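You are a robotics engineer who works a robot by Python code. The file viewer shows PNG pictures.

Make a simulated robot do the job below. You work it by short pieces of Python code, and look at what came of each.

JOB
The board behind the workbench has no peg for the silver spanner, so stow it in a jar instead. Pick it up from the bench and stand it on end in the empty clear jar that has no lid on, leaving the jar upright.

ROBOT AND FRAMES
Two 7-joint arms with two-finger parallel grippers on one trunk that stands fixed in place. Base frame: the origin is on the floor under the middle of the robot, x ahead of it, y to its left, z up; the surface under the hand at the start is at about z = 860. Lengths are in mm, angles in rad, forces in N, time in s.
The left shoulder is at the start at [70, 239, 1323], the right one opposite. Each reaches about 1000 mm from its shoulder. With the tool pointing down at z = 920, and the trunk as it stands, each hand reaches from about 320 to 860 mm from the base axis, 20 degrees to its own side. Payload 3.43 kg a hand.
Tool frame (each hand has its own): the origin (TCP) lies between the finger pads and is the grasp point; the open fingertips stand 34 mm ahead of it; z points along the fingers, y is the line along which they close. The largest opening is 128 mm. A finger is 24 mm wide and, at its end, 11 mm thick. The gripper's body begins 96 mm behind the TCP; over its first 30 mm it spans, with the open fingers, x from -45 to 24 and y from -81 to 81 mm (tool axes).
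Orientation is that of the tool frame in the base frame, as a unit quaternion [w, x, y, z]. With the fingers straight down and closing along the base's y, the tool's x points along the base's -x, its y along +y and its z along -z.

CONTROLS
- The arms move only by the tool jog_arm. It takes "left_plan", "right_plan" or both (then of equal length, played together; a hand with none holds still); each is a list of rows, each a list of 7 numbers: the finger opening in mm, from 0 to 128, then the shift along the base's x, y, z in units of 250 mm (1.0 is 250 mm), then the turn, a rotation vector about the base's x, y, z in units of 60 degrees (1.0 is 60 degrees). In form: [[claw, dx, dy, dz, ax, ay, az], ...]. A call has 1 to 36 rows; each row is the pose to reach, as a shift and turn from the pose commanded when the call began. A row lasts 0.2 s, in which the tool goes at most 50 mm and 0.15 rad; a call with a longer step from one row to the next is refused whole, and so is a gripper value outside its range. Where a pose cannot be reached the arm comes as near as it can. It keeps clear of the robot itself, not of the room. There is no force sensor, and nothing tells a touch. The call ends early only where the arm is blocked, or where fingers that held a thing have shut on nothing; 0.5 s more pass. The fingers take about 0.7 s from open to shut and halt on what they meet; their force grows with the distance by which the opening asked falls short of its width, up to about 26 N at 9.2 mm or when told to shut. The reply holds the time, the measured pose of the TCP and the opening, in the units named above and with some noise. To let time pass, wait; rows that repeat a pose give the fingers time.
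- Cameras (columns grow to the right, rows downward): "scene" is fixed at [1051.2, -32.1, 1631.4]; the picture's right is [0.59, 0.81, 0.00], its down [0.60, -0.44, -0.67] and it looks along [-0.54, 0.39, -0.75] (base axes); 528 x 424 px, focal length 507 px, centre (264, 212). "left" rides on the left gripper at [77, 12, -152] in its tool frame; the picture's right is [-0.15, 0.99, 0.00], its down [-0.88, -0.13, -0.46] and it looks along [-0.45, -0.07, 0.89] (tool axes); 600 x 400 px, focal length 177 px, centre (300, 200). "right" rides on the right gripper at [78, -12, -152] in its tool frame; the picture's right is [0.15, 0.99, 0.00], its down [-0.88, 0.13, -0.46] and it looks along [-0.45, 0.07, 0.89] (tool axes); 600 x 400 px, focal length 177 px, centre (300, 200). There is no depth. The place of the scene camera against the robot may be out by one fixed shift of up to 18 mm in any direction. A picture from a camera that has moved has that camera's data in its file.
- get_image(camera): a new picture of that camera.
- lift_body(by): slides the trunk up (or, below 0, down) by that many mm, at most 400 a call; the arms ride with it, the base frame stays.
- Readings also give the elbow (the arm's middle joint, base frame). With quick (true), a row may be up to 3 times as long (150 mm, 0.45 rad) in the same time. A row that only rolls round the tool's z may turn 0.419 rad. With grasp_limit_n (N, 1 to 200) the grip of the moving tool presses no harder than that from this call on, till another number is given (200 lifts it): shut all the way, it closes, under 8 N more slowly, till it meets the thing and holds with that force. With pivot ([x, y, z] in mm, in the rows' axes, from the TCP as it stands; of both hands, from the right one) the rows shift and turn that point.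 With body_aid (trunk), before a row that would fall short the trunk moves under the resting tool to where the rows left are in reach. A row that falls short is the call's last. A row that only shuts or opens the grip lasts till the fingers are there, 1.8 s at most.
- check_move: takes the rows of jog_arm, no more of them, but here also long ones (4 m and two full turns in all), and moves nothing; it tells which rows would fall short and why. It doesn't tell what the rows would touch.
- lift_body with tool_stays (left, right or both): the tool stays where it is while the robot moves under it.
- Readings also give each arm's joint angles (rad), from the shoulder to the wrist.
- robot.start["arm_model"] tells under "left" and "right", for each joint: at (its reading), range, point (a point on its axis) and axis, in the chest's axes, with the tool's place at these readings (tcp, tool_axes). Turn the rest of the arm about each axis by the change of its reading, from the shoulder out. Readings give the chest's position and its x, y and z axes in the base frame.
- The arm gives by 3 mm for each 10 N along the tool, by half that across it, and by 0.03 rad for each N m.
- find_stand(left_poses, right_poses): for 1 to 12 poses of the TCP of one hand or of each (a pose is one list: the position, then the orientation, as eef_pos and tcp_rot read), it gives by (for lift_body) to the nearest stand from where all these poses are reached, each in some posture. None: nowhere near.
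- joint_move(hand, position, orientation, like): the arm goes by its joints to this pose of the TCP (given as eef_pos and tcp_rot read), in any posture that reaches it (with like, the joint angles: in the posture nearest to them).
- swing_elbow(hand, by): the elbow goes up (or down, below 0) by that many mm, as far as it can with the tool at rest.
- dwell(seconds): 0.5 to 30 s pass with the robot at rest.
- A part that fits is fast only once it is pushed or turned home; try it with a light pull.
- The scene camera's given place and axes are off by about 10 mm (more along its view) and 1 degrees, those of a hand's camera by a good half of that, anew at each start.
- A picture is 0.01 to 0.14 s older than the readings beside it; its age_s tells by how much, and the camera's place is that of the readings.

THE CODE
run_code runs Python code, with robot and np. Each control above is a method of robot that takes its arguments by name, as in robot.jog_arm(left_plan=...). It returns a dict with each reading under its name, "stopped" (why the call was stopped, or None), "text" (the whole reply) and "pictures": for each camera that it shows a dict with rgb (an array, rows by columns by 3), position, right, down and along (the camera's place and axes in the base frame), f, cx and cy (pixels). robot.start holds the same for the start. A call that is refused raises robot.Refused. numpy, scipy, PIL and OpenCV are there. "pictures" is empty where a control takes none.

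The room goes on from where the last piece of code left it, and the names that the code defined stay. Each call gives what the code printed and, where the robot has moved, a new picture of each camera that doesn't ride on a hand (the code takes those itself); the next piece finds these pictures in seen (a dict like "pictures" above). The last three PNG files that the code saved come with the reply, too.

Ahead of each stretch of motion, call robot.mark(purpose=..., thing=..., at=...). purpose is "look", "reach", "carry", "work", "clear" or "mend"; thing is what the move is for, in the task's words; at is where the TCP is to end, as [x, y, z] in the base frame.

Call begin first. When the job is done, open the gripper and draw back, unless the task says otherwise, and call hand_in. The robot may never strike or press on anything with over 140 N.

Request:
begin()

```text
The code runs in /workdir/runs/start0.
time: 0.0
left_eef_pos: [426.5, 450.3, 1194.8]
left_tcp_rot: [0.001, -0.001, 1.0, -0.001]
left_finger_gap: 128.1
left_joint angles: [-0.255, 1.953, 0.318, 2.169, 1.901, -1.4, 0.681]
left_elbow: [141.0, 633.9, 1478.1]
right_eef_pos: [663.7, -2.2, 1254.4]
right_tcp_rot: [-0.001, 0.0, 1.0, -0.001]
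right_finger_gap: 128.0
right_joint angles: [1.768, 0.18, -1.419, 1.271, -1.438, 1.803, -2.019]
right_elbow: [485.6, -282.7, 1410.5]
trunk travel left (down, up): [-803.0, 137.0]
chest position: [4.9, 2.1, 1322.6]
chest axes: [[1.0, 0.0004, -0.0037], [-0.0004, 1.0, -0.0018], [0.0037, 0.0018, 1.0]]
at 0 s; pictures: scene
```

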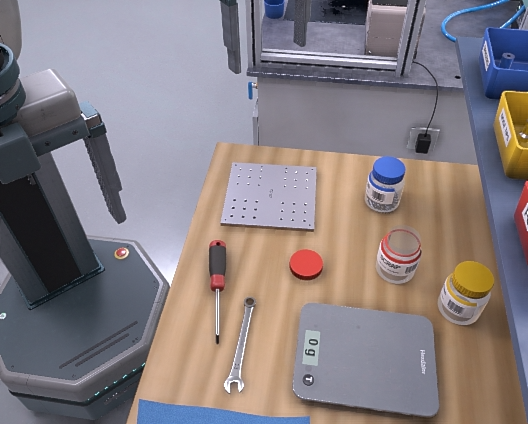

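```python
from PIL import Image
import json
print(robot.start.keys())
def save(p,name,s=2,box=None):
    im=Image.fromarray(np.asarray(p['rgb']).astype(np.uint8))
    if box: im=im.crop(box)
    im=im.resize((int(im.width*s),int(im.height*s)),Image.LANCZOS); im.save(name)
P={}
for c in ['scene','left','right']:
    r=robot.get_image(camera=c)
    P[c]=r['pictures'][c]
    print(c,{k:v for k,v in P[c].items() if k!='rgb'})
    save(P[c],c+'.png',2.5)
print(r['text'])
print(robot.start['arm_model'])
```

```text
dict_keys(['stopped', 'text', 'time', 'left_eef_pos', 'left_tcp_rot', 'left_finger_gap', 'left_joint angles', 'left_elbow', 'right_eef_pos', 'right_tcp_rot', 'right_finger_gap', 'right_joint angles', 'right_elbow', 'trunk travel left (down, up)', 'chest position', 'chest axes', 'pictures', 'arm_model'])
scene {'position': array([1051.2,  -32.1, 1631.4]), 'right': array([0.5878, 0.809 , 0.    ]), 'down': array([ 0.6029, -0.438 , -0.6668]), 'along': array([-0.5395,  0.3919, -0.7452]), 'f': 506.9, 'cx': 264.0, 'cy': 212.0, 'age_s': 0.033}
left {'position': array([ 348.7,  461.7, 1345.8]), 'right': array([1.442e-01, 9.895e-01, 3.000e-04]), 'down': array([ 0.8815, -0.1286,  0.4542]), 'along': array([ 0.4495, -0.0652, -0.8908]), 'f': 176.9, 'cx': 300.0, 'cy': 200.0, 'age_s': 0.031}
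right {'position': array([ 586.7,  -11.3, 1407. ]), 'right': array([-1.462e-01,  9.893e-01, -7.000e-04]), 'down': array([0.8816, 0.1307, 0.4536]), 'along': array([ 0.4488,  0.0657, -0.8913]), 'f': 176.9, 'cx': 300.0, 'cy': 200.0, 'age_s': 0.036}
taken
{'left': {'at': [-0.25429, 1.95337, 0.31835, 2.16944, 1.90084, -1.39958, 0.68138], 'range': [[-1.15192, 2.96706], [-0.40143, 2.56563], [-2.56563, 2.56563], [0.03491, 2.51327], [-2.86234, 2.86234], [-2.00713, 2.00713], [-3.00197, 3.00197]], 'point': [[65.1, 160.9, 0.9], [65.1, 237.1, 1.0], [76.9, 356.2, 47.7], [137.1, 630.4, 158.1], [240.5, 586.6, 150.8], [416.1, 444.9, 112.6], [416.5, 445.1, 57.6]], 'axis': [[0.0, -1.0, -0.0018], [0.9688, 0.0004, -0.2479], [-0.0925, -0.9271, -0.3632], [0.0848, 0.3561, -0.9306], [-0.7675, 0.619, 0.1669], [-0.6286, -0.7777, -0.0066], [-0.0069, -0.0029, 1.0]], 'slides': [False, False, False, False, False, False, False], 'tcp': [417.8, 445.6, -123.4], 'tool_axes': [[-1.0, -0.0015, -0.0069], [-0.0015, 1.0, 0.0029], [0.0069, 0.0029, -1.0]]}, 'right': {'at': [1.76802, 0.17907, -1.41895, 1.2699, -1.43867, 1.80293, -2.01987], 'range': [[-1.15192, 2.96706], [-0.40143, 2.56563], [-2.56563, 2.56563], [0.03491, 2.51327], [-2.86234, 2.86234], [-2.00713, 2.00713], [-3.00197, 3.00197]], 'point': [[65.1, -165.7, 0.3], [65.1, -241.8, 0.2], [189.0, -264.7, 25.4], [482.8, -286.5, 90.3], [556.9, -207.2, 119.9], [653.4, -6.7, 173.7], [653.7, -6.6, 118.7]], 'axis': [[0.0, -1.0, -0.0018], [0.1997, 0.0018, -0.9799], [0.9642, -0.1785, 0.1962], [-0.2238, -0.1506, 0.9629], [0.4216, 0.8758, 0.235], [-0.9006, 0.4347, -0.0044], [0.0062, 0.0027, -1.0]], 'slides': [False, False, False, False, False, False, False], 'tcp': [654.8, -6.1, -62.3], 'tool_axes': [[-1.0, 0.0006, -0.0062], [0.0006, 1.0, 0.0027], [0.0062, 0.0027, -1.0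]]}}
at 0 s; pictures: scene.png, left.png, right.png
```

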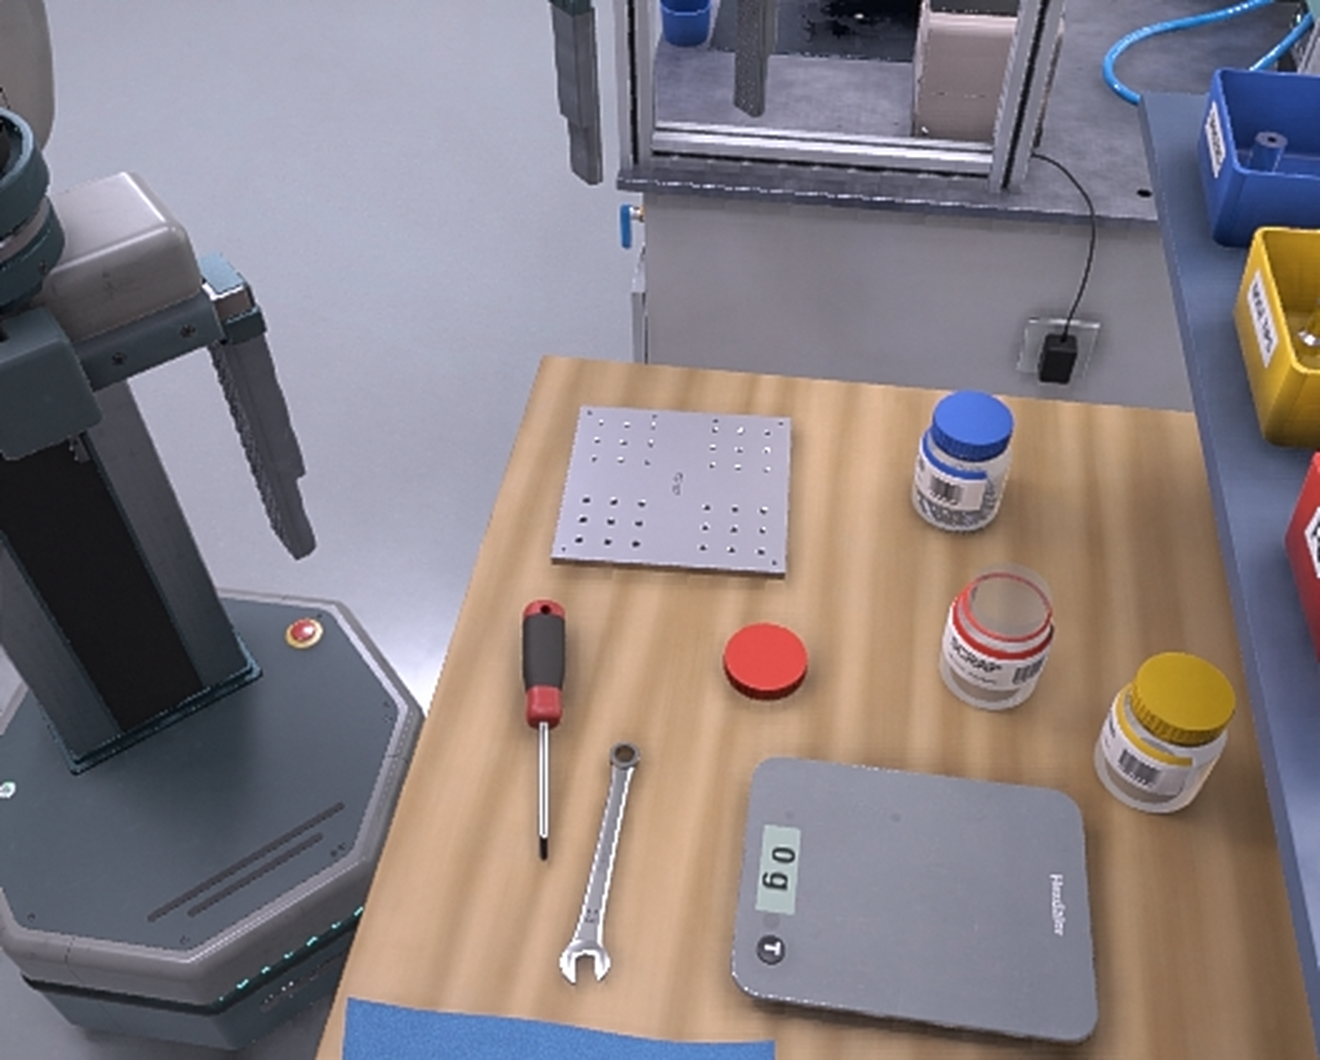

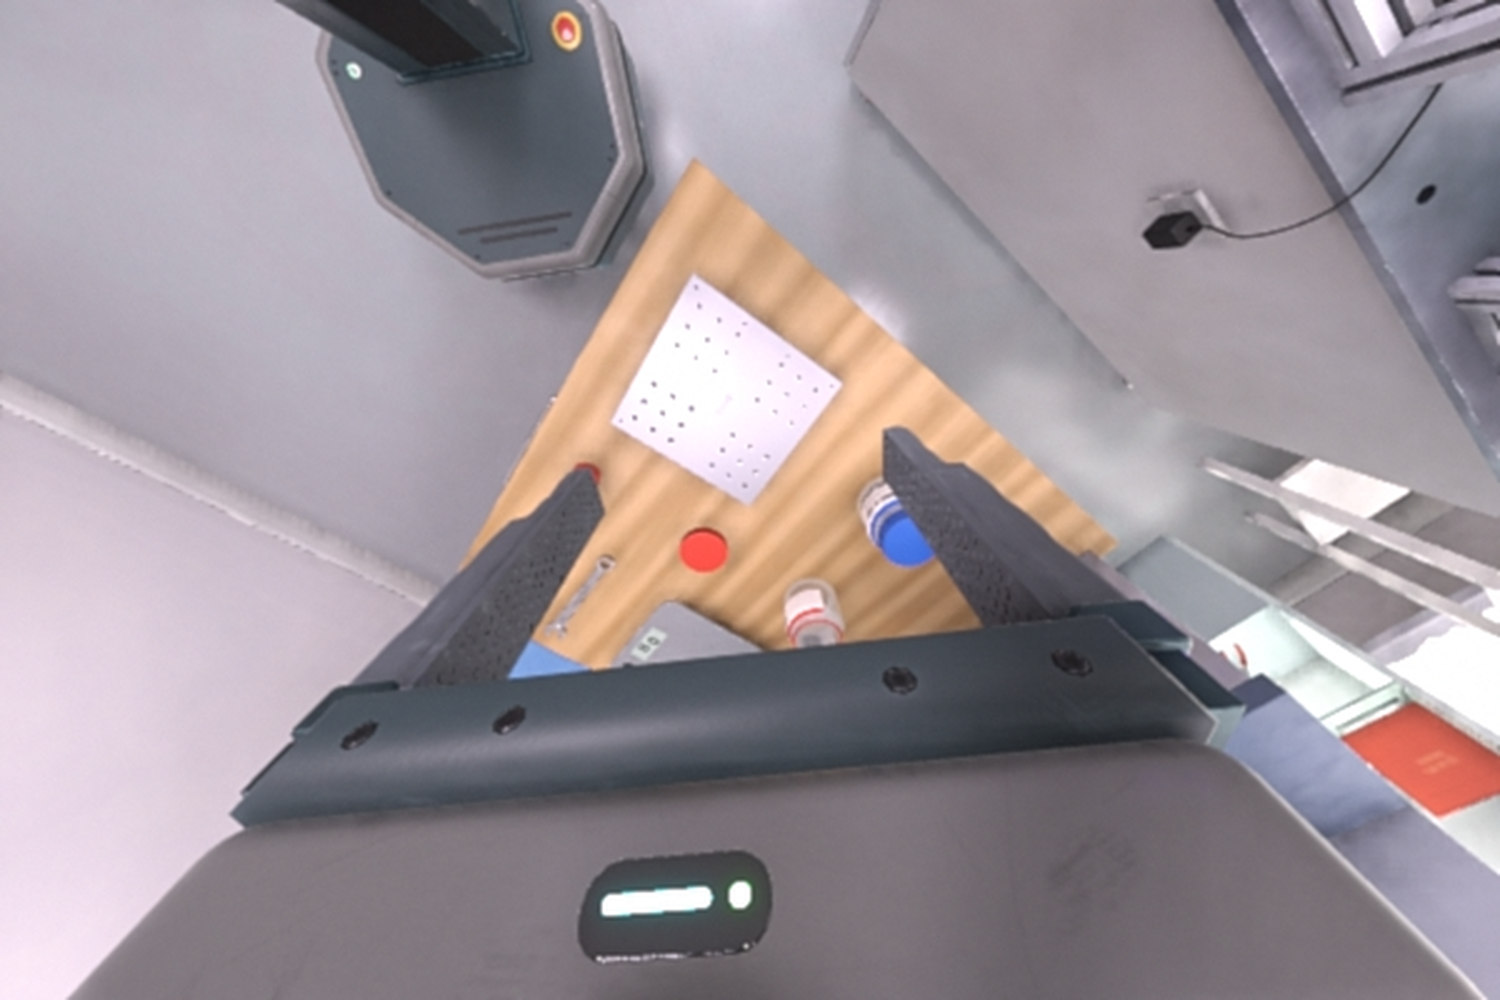

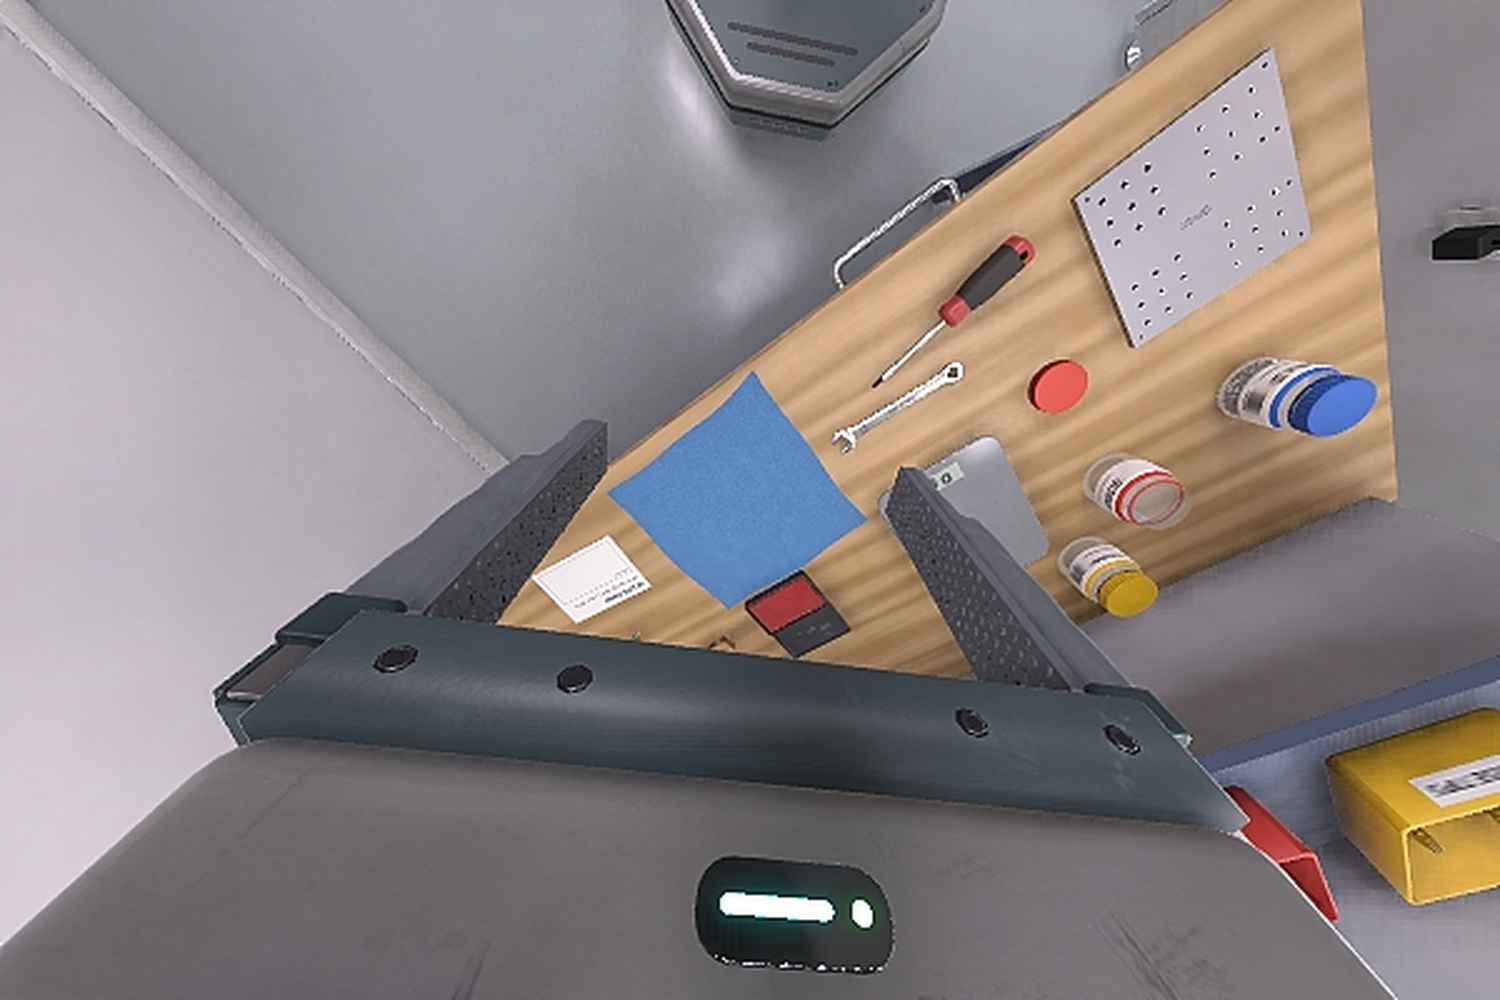

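```python
save(P['scene'],'a.png',5,(200,200,440,410))
save(P['right'],'b.png',6,(320,70,520,260))
save(P['left'],'c.png',6,(200,90,400,280))
```

```text
at 0 s; pictures: a.png, b.png, c.png
```

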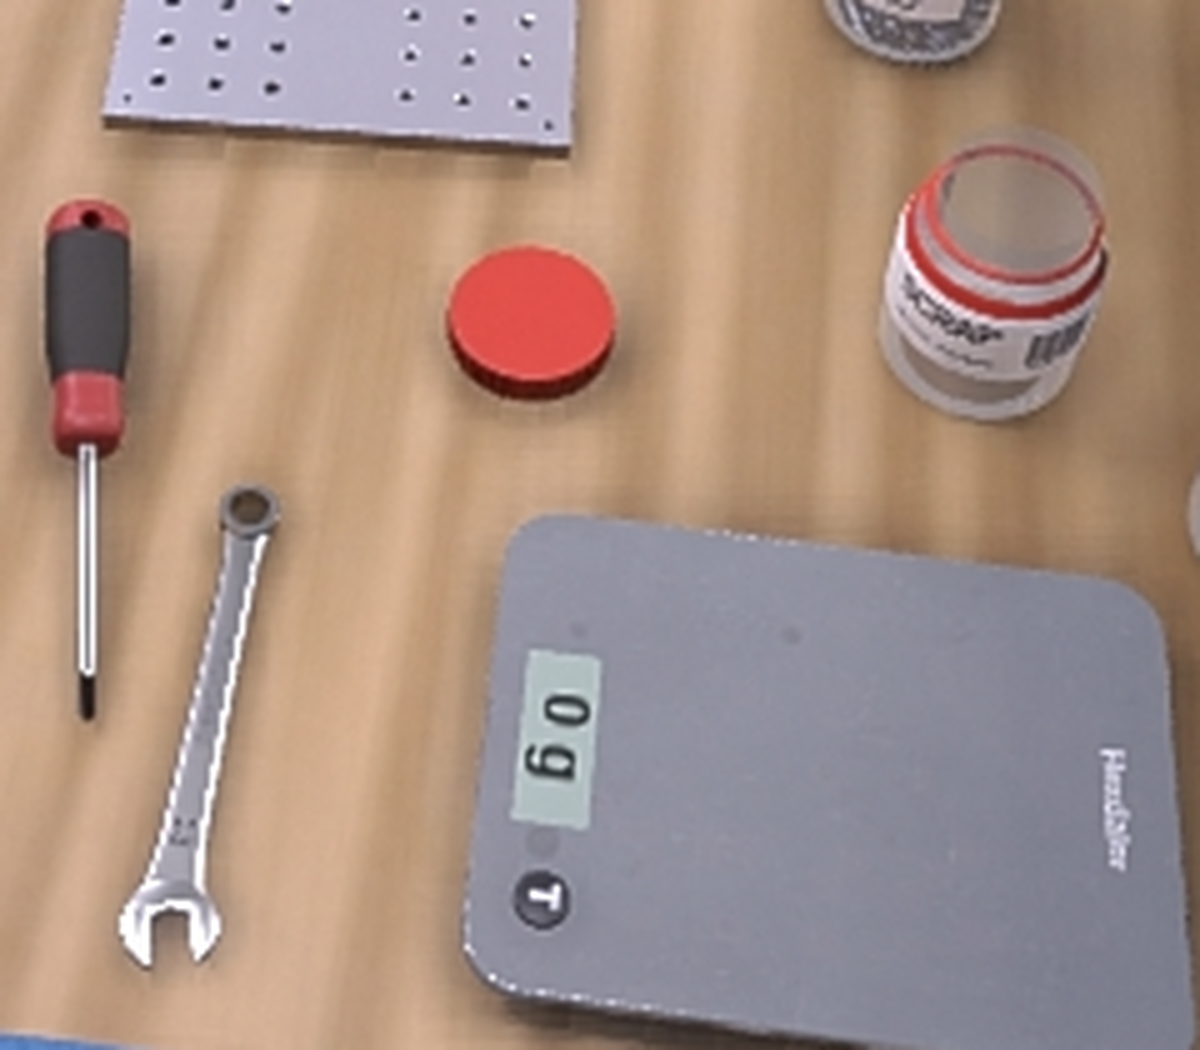

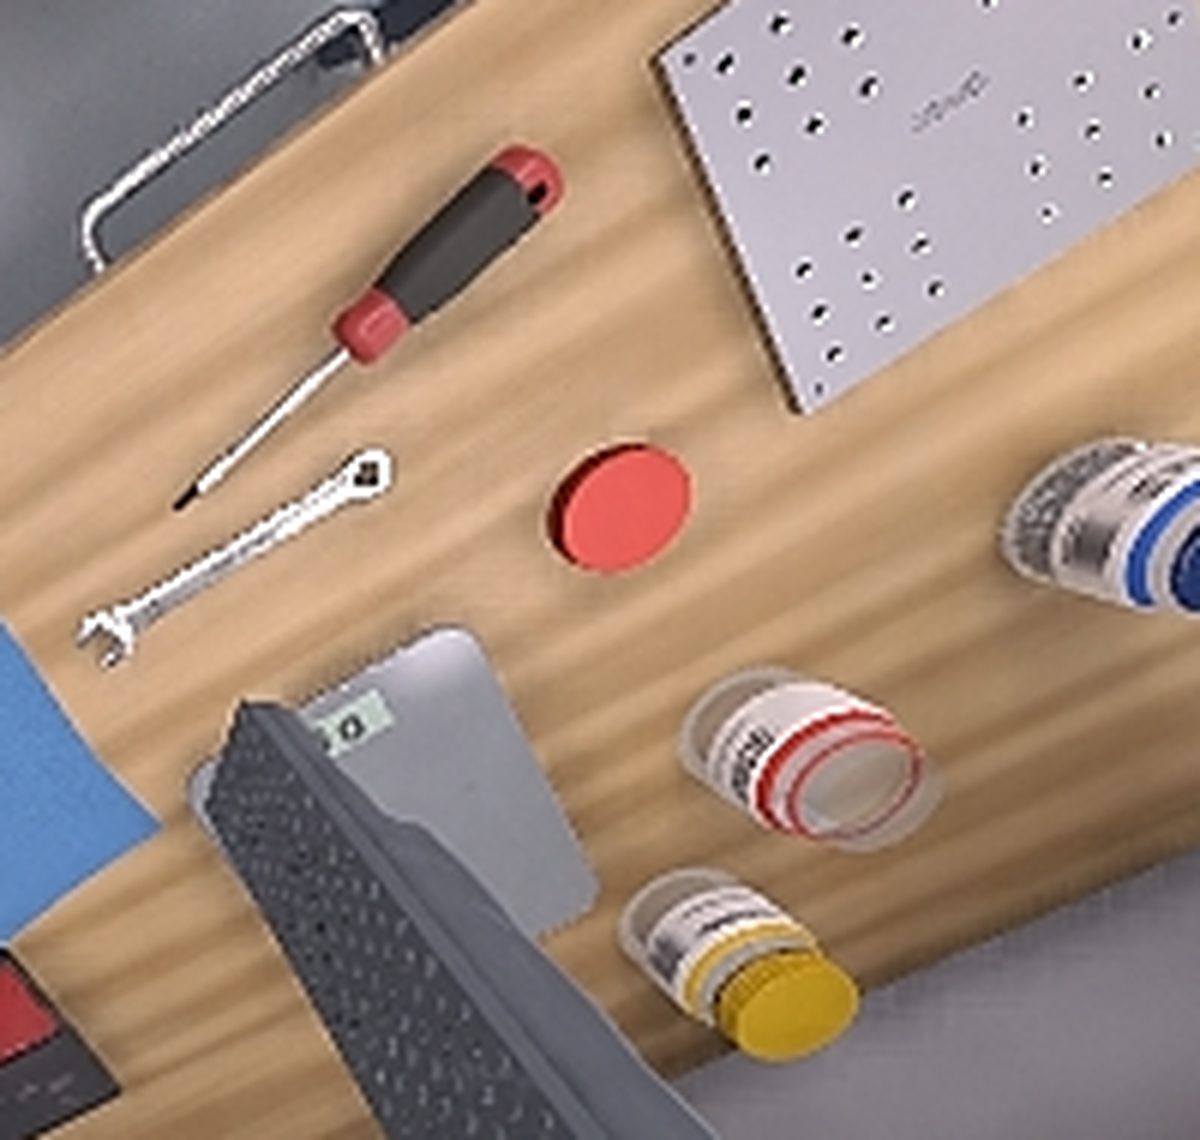

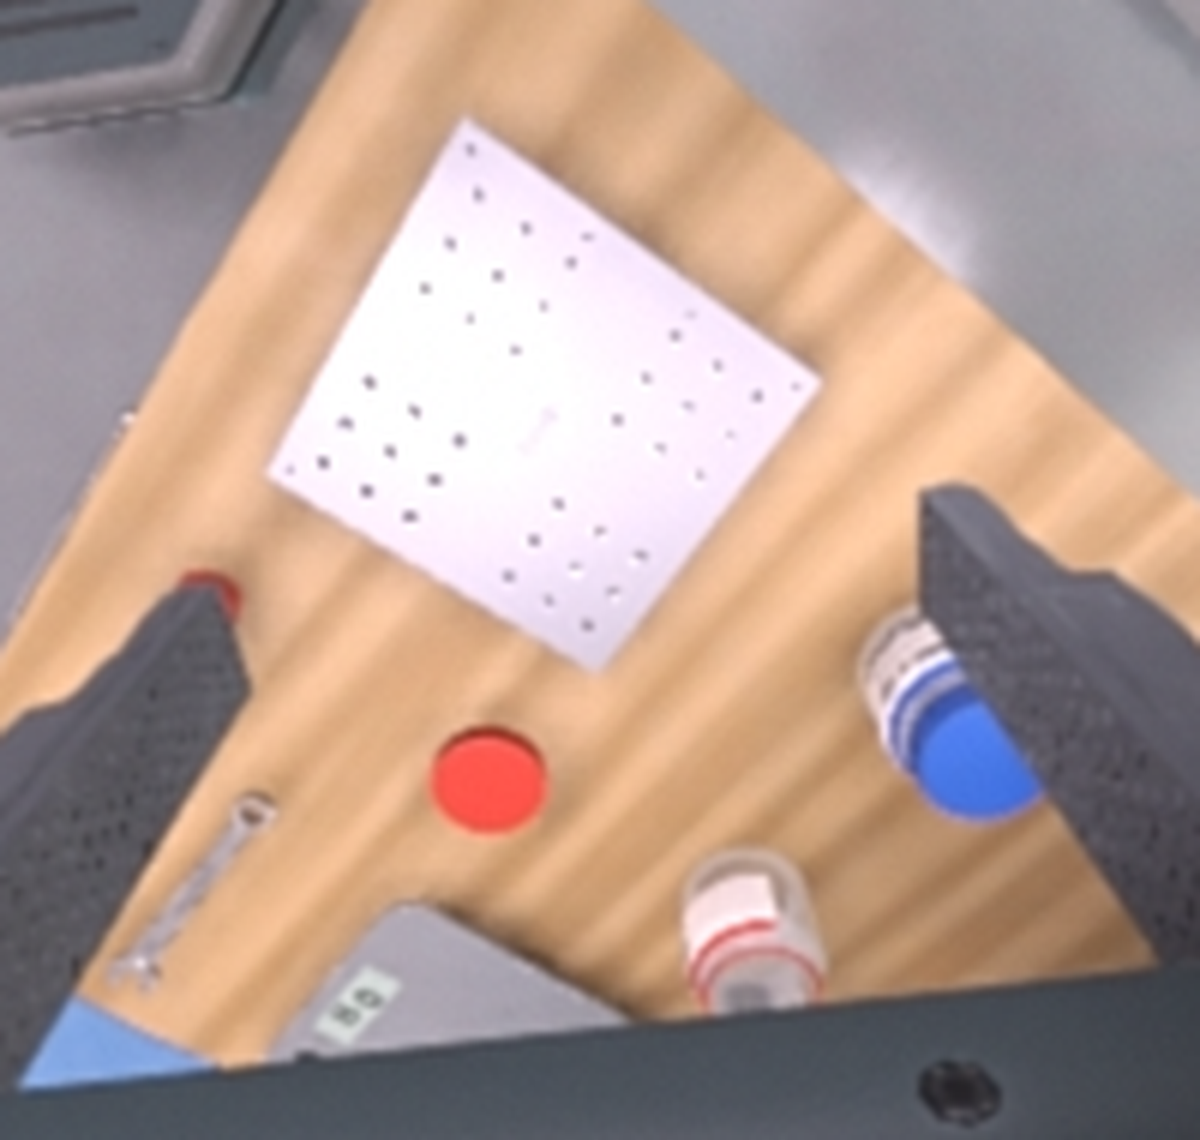

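```python
from scipy.spatial.transform import Rotation as Rot
from scipy.optimize import least_squares
def ray(p,uv):
    d=p['along']+p['right']*(uv[0]-p['cx'])/p['f']+p['down']*(uv[1]-p['cy'])/p['f']
    return np.array(p['position'],float),d/np.linalg.norm(d)
def onz(p,uv,z):
    o,d=ray(p,uv); return o+d*(z-o[2])/d[2]
def proj(p,X):
    v=np.asarray(X,float)-p['position']; z=v@p['along']
    return np.stack([p['cx']+p['f']*(v@p['right'])/z,p['cy']+p['f']*(v@p['down'])/z],-1)
def tri(obs):
    A=np.zeros((3,3));b=np.zeros(3)
    for p,uv in obs:
        o,d=ray(p,uv);M=np.eye(3)-np.outer(d,d);A+=M;b+=M@o
    X=np.linalg.solve(A,b)
    return X,[np.round(proj(p,X)-uv,1) for p,uv in obs]
S=lambda x,y:np.array([200+x/5,200+y/5]); R_=lambda x,y:np.array([320+x/6,70+y/6]); L_=lambda x,y:np.array([200+x/6,90+y/6])
F=lambda x,y:np.array([x/2.5,y/2.5])
pts={
'ring':dict(scene=S(250,508),right=R_(367,474),left=L_(252,813)),
'jaw':dict(scene=S(172,912),right=R_(110,634),left=L_(134,968)),
'lid':dict(scene=S(531,313),right=R_(627,509),left=L_(489,786)),
'pA':dict(scene=S(127,98),right=R_(689,60),left=L_(290,469)),
'pB':dict(scene=S(549,125),right=R_(818,389)),
'h1':dict(scene=S(158,79),right=R_(727,65),left=L_(323,462)),
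'h2':dict(scene=S(521,103),right=R_(836,355),left=L_(587,625)),
'h3':dict(scene=S(272,88),right=R_(764,163),left=L_(410,516)),
'h4':dict(scene=S(405,96),right=R_(805,271),left=L_(509,576)),
'pC':dict(scene=F(590,413),right=F(1265,65),left=L_(471,150)),
'pD':dict(scene=F(781,424),right=F(1301,234),left=L_(796,386)),
'tc':dict(scene=F(543,356),left=F(696,158)),
'tip':dict(scene=S(88,718),right=R_(175,509)),
'redring':dict(scene=S(1012,214),right=R_(855,784)),
'ylid':dict(scene=F(1184,691),right=R_(796,1012)),
'blid':dict(scene=F(973,418),right=F(1340,405),left=L_(979,768)),
'cloth':dict(scene=F(348,998),right=F(753,372),left=L_(80,996)),
}
for k,o in pts.items():
    X,e=tri([(P[c],uv) for c,uv in o.items()])
    print(k,X.round(1),e,[onz(P[c],uv,863).round(0)[:2] for c,uv in o.items()])
```

```text
ring [653.1 230.6 874.6] [array([ 1.7, -3.6]), array([-3. , -0.5]), array([0.8, 0.5])] [array([651., 228.]), array([655., 245.]), array([658., 223.])]
jaw [754.4 128.1 868.5] [array([ 0.9, -4.1]), array([-2.7, -0.2]), array([1.3, 0.3])] [array([757., 124.]), array([755., 138.]), array([757., 120.])]
lid [649.7 359.8 880.9] [array([ 2. , -3.3]), array([-3. , -0.5]), array([0.2, 0.4])] [array([644., 361.]), array([652., 382.]), array([660., 356.])]
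pA [471.2 301.6 875.6] [array([ 2.9, -3.5]), array([-4.1, -0.8]), array([0.2, 0.8])] [array([466., 297.]), array([468., 320.]), array([472., 297.])]
pB [586.2 419.  886. ] [array([ 1.4, -3.2]), array([-3.2,  0.3])] [array([577., 425.]), array([584., 447.])]
h1 [470.3 317.4 876. ] [array([ 3. , -3.6]), array([-4.3, -0.9]), array([0.2, 0.9])] [array([465., 313.]), array([468., 337.]), array([471., 314.])]
h2 [567.5 423.6 878.2] [array([ 2.5, -3. ]), array([-3.3, -1.2]), array([0. , 0.8])] [array([561., 424.]), array([569., 447.]), array([572., 423.])]
h3 [501.1 350.8 876.4] [array([ 2.8, -3.6]), array([-4.1, -0.9]), array([0.2, 0.9])] [array([496., 347.]), array([499., 372.]), array([503., 348.])]
h4 [537.  390.4 877.4] [array([ 2.9, -3.3]), array([-3.7, -1.2]), array([-0. ,  0.9])] [array([531., 388.]), array([537., 413.]), array([540., 389.])]
pC [354.1 407.8 877.2] [array([ 3.4, -3.4]), array([-5.1, -0.8]), array([-0.5,  1. ])] [array([346., 404.]), array([347., 431.]), array([352., 408.])]
pD [465.9 529.9 879.7] [array([ 2.8, -2.8]), array([-3.5, -1.4]), array([-0.5,  1. ])] [array([456., 532.]), array([464., 558.]), array([468., 534.])]
tc [245.5 423.  849.1] [array([2.1, 0.3]), array([-2.1, -1.5])] [array([256., 411.]), array([252., 428.])]
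tip [685.5 145.7 866.5] [array([ 3.3, -3.4]), array([-2.6, -0.2])] [array([686., 139.]), array([686., 155.])]
redring [750.7 483.3 948.7] [array([ 1.2, -2.8]), array([-2.4, -0.2])] [array([716., 541.]), array([781., 584.])]
ylid [873.  510.6 965.8] [array([ 1. , -2.2]), array([-1.6, -0.3])] [array([848., 589.]), array([940., 639.])]
blid [614.9 584.8 966.7] [array([ 1.3, -2.1]), array([-2.7, -0.6]), array([-0.2,  0.4])] [array([550., 674.]), array([622., 735.]), array([686., 619.])]
cloth [719.4  27.7 870. ] [array([28.2, -1.8]), array([ 5.2, 11.5]), array([-20.9,  -8.4])] [array([693.,  -8.]), array([689.,   7.]), array([774.,  80.])]
at 0 s; pictures: none, as the robot has not moved
```

```python
from PIL import ImageDraw
def avg(c,n=6):
    ps=[robot.get_image(camera=c)['pictures'][c] for _ in range(n)]
    q=dict(ps[0]); q['rgb']=np.mean([p['rgb'].astype(float) for p in ps],0)
    for k in ['position','right','down','along']: q[k]=np.mean([p[k] for p in ps],0)
    print(c,'pos sd',np.std([p['position'] for p in ps],0).round(2))
    return q
P0={c:avg(c) for c in ['scene','left','right']}
def q2R(q): return Rot.from_quat([q[1],q[2],q[3],q[0]]).as_matrix()
def R2q(R): 
    q=Rot.from_matrix(R).as_quat(); return [float(q[3]),float(q[0]),float(q[1]),float(q[2])]
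def view(p,box,s,marks=(),lines=()):
    im=Image.fromarray(np.clip(p['rgb'],0,255).astype(np.uint8)).crop(box)
    im=im.resize((im.width*s,im.height*s),Image.BICUBIC); d=ImageDraw.Draw(im)
    for X in marks:
        u,v=(proj(p,X)-box[:2])*s; d.ellipse([u-3,v-3,u+3,v+3],outline=(0,255,0))
    for L in lines:
        d.line([tuple(x) for x in (proj(p,L)-box[:2])*s],fill=(0,255,0))
    return im
def tips(r,h):
    R=q2R(r[h+'_tcp_rot']);t=np.array(r[h+'_eef_pos']);g=r[h+'_finger_gap']/2
    return [t+R@np.array([x,s*y,34]) for s in(-1,1) for y in (g,g+11) for x in(-12,12)]
st=robot.start
view(P0['scene'],(80,0,330,240),5,tips(st,'left')+tips(st,'right')).save('a.png')
view(P0['left'],(190,150,410,260),6,tips(st,'left')).save('b.png')
view(P0['right'],(190,150,410,260),6,tips(st,'right')).save('c.png')
```

```text
scene pos sd [0. 0. 0.]
left pos sd [0. 0. 0.]
right pos sd [0. 0. 0.]
at 0 s; pictures: a.png, b.png, c.png
```

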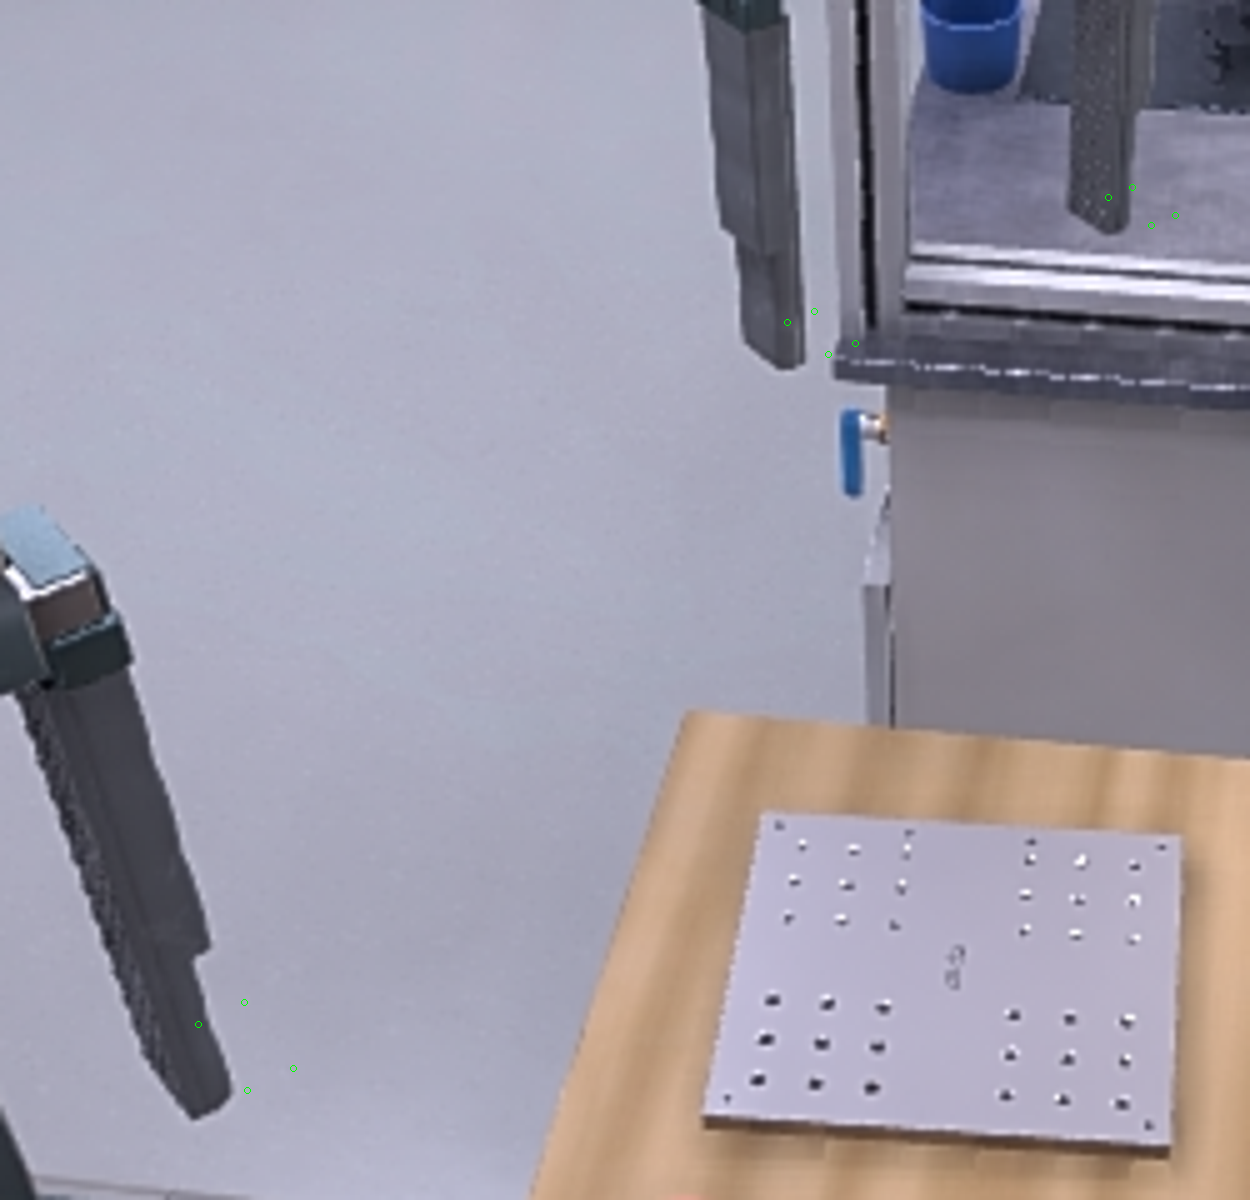

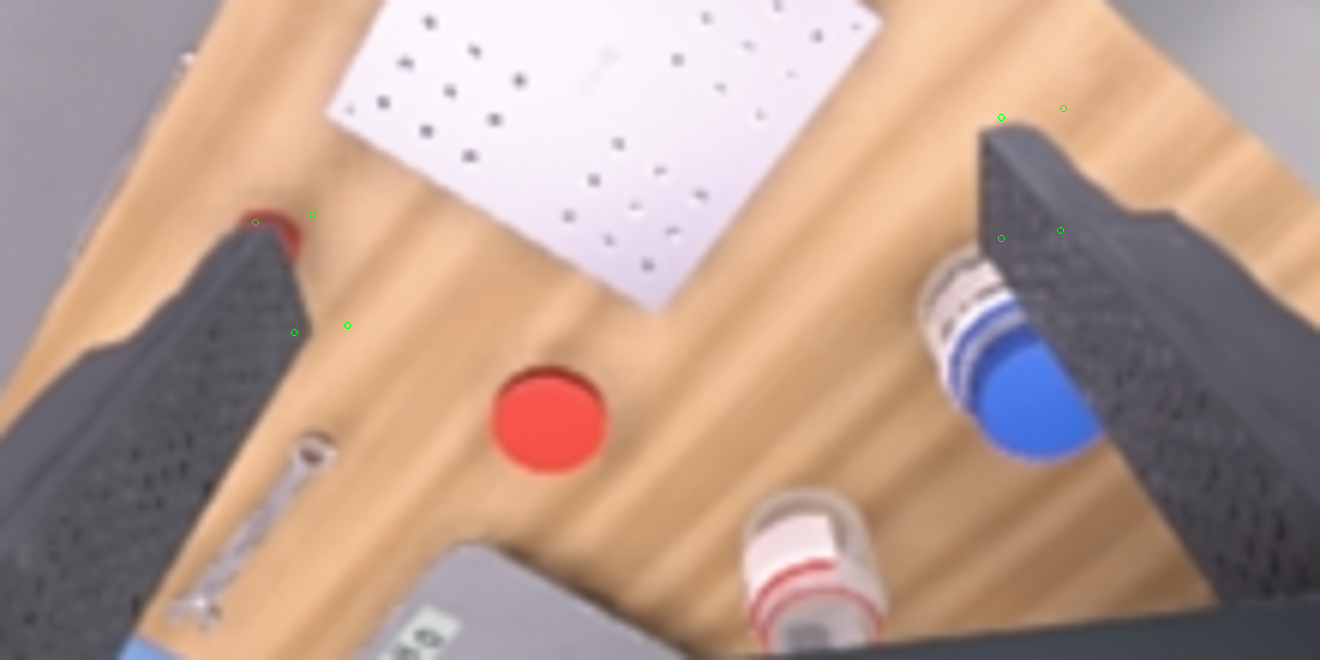

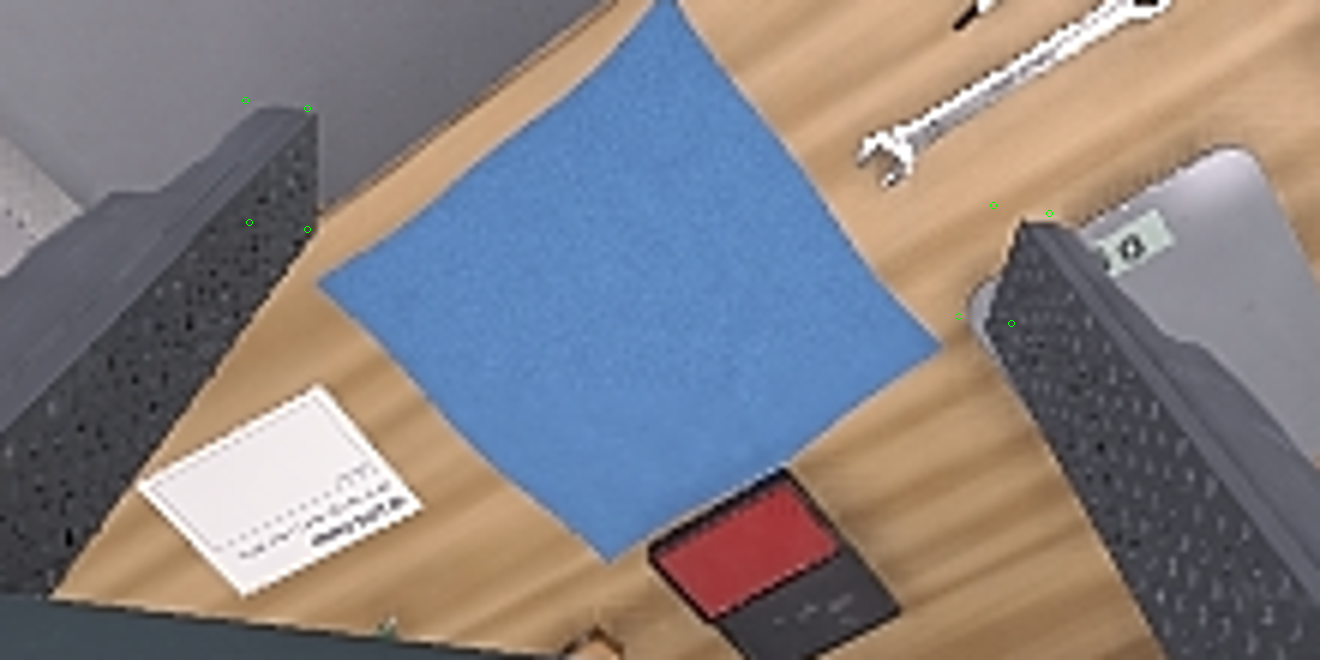

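```python
S2=lambda x,y:np.array([80+x/5,y/5]); T_=lambda x,y:np.array([190+x/6,150+y/6])
hs=[[(802,845),(853,850),(906,854),(1030,860),(1081,861),(1134,865)],[(794,881),(846,885),(901,887),(1025,895),(1078,899),(1134,901)],[(788,917),(841,920),(895,924),(1025,931),(1076,934),(1134,939)],[(772,1000),(827,1004),(883,1007),(1013,1015),(1070,1019),(1128,1021)],[(766,1039),(822,1044),(878,1047),(1011,1054),(1068,1058),(1126,1060)],[(758,1079),(816,1084),(872,1087),(1006,1095),(1063,1099),(1122,1103)]]
hl=[[(478,194),(526,229),(571,262),(675,335),(718,365),(757,396)],[(450,243),(498,275),(544,305),(646,378),(688,406),(731,435)],[(425,288),(470,318),(516,350),(617,419),(660,447),(700,475)],[(369,382),(415,411),(460,440),(559,504),(600,530),(640,555)],[(346,423),(390,451),(435,480),(534,540),(575,568),(613,593)],[(323,462),(367,491),(410,516),(509,576),(549,600),(587,625)]]
N=None
hr=[[N,N,N,(1140,40),(1152,92),(1163,140)],[N,N,N,(1082,81),(1094,131),(1106,178)],[N,N,N,(1025,119),(1037,168),(1049,213)],[N,(852,37),(869,88),(907,198),(922,245),(937,289)],[(781,25),(798,76),(815,125),(854,235),(869,279),(885,323)],[(727,65),(745,114),(764,163),(805,271),(821,313),(836,355)]]
V={'scene':('scene',P0['scene']),'left':('left',P0['left']),'right':('right',P0['right'])}
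OB={k:dict(v) for k,v in pts.items() if k in['ring','jaw','lid','pA','pB','pC','pD','tc','tip','redring','ylid','blid']}
for i in range(6):
    for j in range(6):
        o=dict(scene=S2(*hs[i][j]),left=L_(*hl[i][j]))
        if hr[i][j]: o['right']=R_(*hr[i][j])
        OB['p%d%d'%(i,j)]=o
# finger tip inner corners: (view, readings, hand, sx, sy, uv)
FT=[('left',st,'left',1,-1,T_(274,226)),('left',st,'left',-1,-1,T_(311,330)),('left',st,'left',1,1,T_(980,131)),('left',st,'left',-1,1,T_(980,247)),
('right',st,'right',1,-1,T_(317,112)),('right',st,'right',-1,-1,T_(318,226)),('right',st,'right',1,1,T_(1024,221)),('right',st,'right',-1,1,T_(984,326)),
('scene',st,'left',1,-1,S2(805,360)),('scene',st,'left',-1,1,S2(1069,209)),('scene',st,'left',1,1,S2(1108,235)),('scene',st,'right',-1,1,S2(147,1055)),('scene',st,'right',1,1,S2(195,1119))]
def corr(p,c):
    M=np.stack([p['right'],p['down'],p['along']],1); q=dict(p)
    M2=M@Rot.from_rotvec(c[3:6]).as_matrix()
    q['position']=p['position']+M@c[:3]; q['right'],q['down'],q['along']=M2.T
    q['f']=p['f']*(1+c[6]); return q
def BA(fs=1e-4,verbose=True):
    names=list(OB); X0=np.array([tri([(V[v][1],uv) for v,uv in OB[k].items()])[0] for k in names])
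    cams=['scene','left','right']
    def res(x,det=False):
        C={c:x[7*i:7*i+7] for i,c in enumerate(cams)}; w,zp=x[21:23]; X=x[23:].reshape(-1,3)
        Q={v:corr(p,C[c]) for v,(c,p) in V.items()}; r=[];D={}
        for k,Xi in zip(names,X):
            for v,uv in OB[k].items():
                e=proj(Q[v],Xi)-uv; r+=list(e/0.35); D[k,v]=e
            if k[0]=='p': r.append((Xi[2]-zp)/0.3)
        for n,(v,rd,h,sx,sy,uv) in enumerate(FT):
            Xi=np.array(rd[h+'_eef_pos'])+q2R(rd[h+'_tcp_rot'])@[sx*w,sy*rd[h+'_finger_gap']/2,34]
            e=proj(Q[v],Xi)-uv; r+=list(e/0.5); D['ft%d'%n,v]=e
        for c in cams:
            s=(12,0.015) if c=='scene' else (4,0.008)
            r+=list(C[c][:3]/s[0])+list(C[c][3:6]/s[1])+[C[c][6]/fs]
        r.append((w-11)/1)
        return (C,Q,D,X) if det else np.array(r)
    s=least_squares(res,np.r_[np.zeros(21),11,868,X0.ravel()],loss='soft_l1',x_scale='jac')
    C,Q,D,X=res(s.x,True); cov=np.linalg.inv(s.jac.T@s.jac); sd=np.sqrt(np.diag(cov))
    if verbose:
        print('cost',s.cost,'w,zp',s.x[21:23],sd[21:23])
        for c in cams: print(c,C[c][:3].round(1),np.degrees(C[c][3:6]).round(2),C[c][6].round(4))
        for i,k in enumerate(names):
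            if k[0] not in 'pm': print(k,X[i].round(1),sd[23+3*i:26+3*i].round(1))
        print({k:e.round(1) for k,e in D.items() if np.abs(e).max()>0.7})
    return C,Q,dict(zip(names,X))
_=BA(0.02)
C,Q,XS=BA()
```

```text
cost 168.6274780386006 w,zp [ 10.64881948 877.5996101 ] [0.26130074 2.18657044]
scene [ -2.9 -14.5  -4.1] [0.02 0.42 0.51] 0.0123
left [ 5.6  0.8 11.3] [ 0.91 -0.   -0.81] -0.035
right [-4.7 -0.3 11.9] [ 0.38  0.33 -0.67] -0.0315
ring [644.9 235.8 877.3] [1.6 1.3 2.9]
jaw [746.4 133.1 872.5] [1.9 1.3 3.5]
lid [640.7 366.1 881.1] [1.7 1.6 2.7]
tc [243.8 429.8 864.1] [2.6 1.7 3. ]
tip [676.8 147.8 874.9] [1.7 1.2 3.4]
redring [741.4 494.  944.7] [1.8 2.6 3. ]
ylid [865.1 520.8 963. ] [2.1 3.1 3.2]
blid [606.3 593.6 965.1] [2.  2.3 2.1]
{('blid', 'scene'): array([-0.7,  0.5]), ('blid', 'right'): array([0.2, 1. ]), ('ft2', 'left'): array([-0. ,  0.9]), ('ft8', 'scene'): array([-1.2, -1.4]), ('ft9', 'scene'): array([12.8,  9.8]), ('ft10', 'scene'): array([-2.7, -0.5]), ('ft11', 'scene'): array([17.7, 21.4]), ('ft12', 'scene'): array([-0.8, -3.5])}
cost 177.86163441369402 w,zp [ 10.63930477 873.22437072] [0.28083915 2.79296757]
scene [ 0.3 -6.9 11. ] [0.05 0.33 0.54] 0.0
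left [ 6.7 -0.8  3.6] [ 0.4  -0.33 -0.86] -0.0
right [-4.9 -1.2  5.9] [ 0.1   0.38 -0.73] -0.0
ring [650.  234.3 873.2] [1.7 1.7 3.4]
jaw [750.9 132.5 868.8] [2.1 1.6 4.1]
lid [645.8 363.9 876.8] [1.9 2.1 3.2]
tc [249.4 427.8 859.8] [2.3 2.  3.5]
tip [681.9 146.8 871.6] [1.8 1.5 3.9]
redring [745.6 491.7 939.3] [2.2 3.2 3.3]
ylid [868.5 518.1 957.5] [2.7 3.6 3.3]
blid [610.6 591.1 960.3] [2.4 2.8 2.4]
{('blid', 'scene'): array([-0.9,  0.1]), ('blid', 'right'): array([0. , 1.1]), ('ft0', 'left'): array([ 1. , -0.1]), ('ft2', 'left'): array([-0.2,  1.1]), ('ft8', 'scene'): array([-2.5, -6.4]), ('ft9', 'scene'): array([11.9,  5. ]), ('ft10', 'scene'): array([-3.6, -5.3]), ('ft11', 'scene'): array([13.4, 14.8]), ('ft12', 'scene'): array([ -5.1, -10.1])}
at 0 s; pictures: none, as the robot has not moved
```

```python
FT=[(v,rd,h,-sx if v=='scene' else sx,sy,uv) for v,rd,h,sx,sy,uv in FT]
_=BA(0.02)
C,Q,XS=BA()
```

```text
cost 29.480234348685848 w,zp [ 11.21975449 868.33978622] [0.22651523 1.91810071]
scene [10.7 -3.5 -5.6] [0.11 0.06 0.69] 0.0099
left [ 2.5 -0.8  6. ] [ 0.36  0.83 -0.39] -0.0094
right [-4.6 -1.9  6.1] [-0.12  0.3  -0.47] -0.0018
ring [653.3 238.6 866.8] [1.3 1.1 2.4]
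jaw [755.5 135.5 860.7] [1.5 1.1 2.9]
lid [649.7 369.2 871.6] [1.4 1.4 2.4]
tc [249.1 433.4 855.5] [2.3 1.4 2.9]
tip [685.2 150.2 863.7] [1.5 1.  2.7]
redring [751.1 498.9 934.2] [1.2 2.3 2.6]
ylid [875.9 525.2 953.1] [1.3 2.8 2.7]
blid [615.8 598.3 957.4] [1.3 1.9 1.7]
{('blid', 'right'): array([-0. ,  1.7]), ('ft8', 'scene'): array([ 1. , -0.5])}
cost 32.066450447760914 w,zp [ 11.24500398 868.74980257] [0.22988171 1.84879935]
scene [ 8.7 -4.   3.2] [0.06 0.17 0.72] 0.0
left [ 3.  -1.2  3.1] [ 0.23  0.68 -0.36] -0.0
right [-4.6 -2.   5.7] [-0.14  0.27 -0.43] -0.0
ring [653.7 238.  867.1] [1.3 1.1 2.3]
jaw [755.5 135.  861.3] [1.5 1.1 2.8]
lid [650.3 368.5 871.9] [1.3 1.4 2.3]
tc [250.5 433.1 856.2] [2.1 1.4 2.9]
tip [685.5 149.5 864.5] [1.4 1.  2.6]
redring [751.6 498.  934.5] [1.2 2.3 2.5]
ylid [876.2 524.  953.5] [1.3 2.7 2.6]
blid [616.4 597.3 957.6] [1.3 2.1 1.7]
{('blid', 'scene'): array([-0.8,  0.1]), ('blid', 'right'): array([-0. ,  1.6]), ('ft8', 'scene'): array([ 1.2, -0.8])}
at 0 s; pictures: none, as the robot has not moved
```

```python
J=XS['redring'][:2].copy()
def circ(c,r,z): 
    a=np.linspace(0,2*np.pi,60); return np.c_[c[0]+r*np.cos(a),c[1]+r*np.sin(a),np.full(60,z)]
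Ls=[circ(J,36,861),circ(J,29,934.5),circ(J,28,950)]
def side(ims,name):
    W=sum(i.width for i in ims);H=max(i.height for i in ims);o=Image.new('RGB',(W,H));x=0
    for i in ims:o.paste(i,(x,0));x+=i.width
    o.save(name)
side([view(Q['scene'],(365,215,435,295),10),view(Q['scene'],(365,215,435,295),10,lines=Ls)],'a.png')
side([view(Q['right'],(425,170,485,220),12),view(Q['right'],(425,170,485,220),12,lines=Ls)],'b.png')
side([view(Q['scene'],(210,290,270,400),10),view(Q['right'],(325,135,395,190),12)],'c.png')
for n,uv in dict(ringend=S(252,484),j1=S(147,968),j2=S(195,963),jl=S(119,925),jr=S(222,925),rl=S(220,508),rr=S(280,510),s1=S(211,630),s2=S(248,635)).items(): print(n,onz(Q['scene'],uv,864).round(1))
# shelf front edge: intersection of two view planes
def plane(p,a,b):
    o,d1=ray(p,a);_,d2=ray(p,b);n=np.cross(d1,d2);n/=np.linalg.norm(n);return n,n@o
n2,c2=plane(Q['right'],F(1205,765),F(1500,655))
for uv in [F(1140,95),F(1195,412),F(1290,900)]:
    o,d=ray(Q['scene'],uv);print('shelf',(o+d*(c2-n2@o)/(n2@d)).round())
for n,uv in dict(sc1=S(520,520),sc2=S(470,980),sc3=S(1150,590)).items(): print(n,onz(Q['scene'],uv,878).round(1))
for n,uv in dict(h1=S(88,210),h2=S(88,450)).items(): print(n,onz(Q['scene'],uv,874).round(1))
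```

```text
ringend [644.4 245.5 864. ]
j1 [766.5 118.2 864. ]
j2 [774.1 131.  864. ]
jl [750.  118.9 864. ]
jr [769.2 144.6 864. ]
rl [645.6 230.8 864. ]
rr [658.9 247.2 864. ]
s1 [683.  200.8 864. ]
s2 [692.  209.7 864. ]
shelf [ 568.  777. 1147.]
shelf [ 819.  508. 1163.]
shelf [1019.  299. 1175.]
sc1 [718.7 305.9 878. ]
sc2 [833.1 191.5 878. ]
sc3 [866.4 457.6 878. ]
h1 [512.8 263.1 874. ]
h2 [603.5 203.9 874. ]
at 0 s; pictures: a.png, b.png, c.png
```

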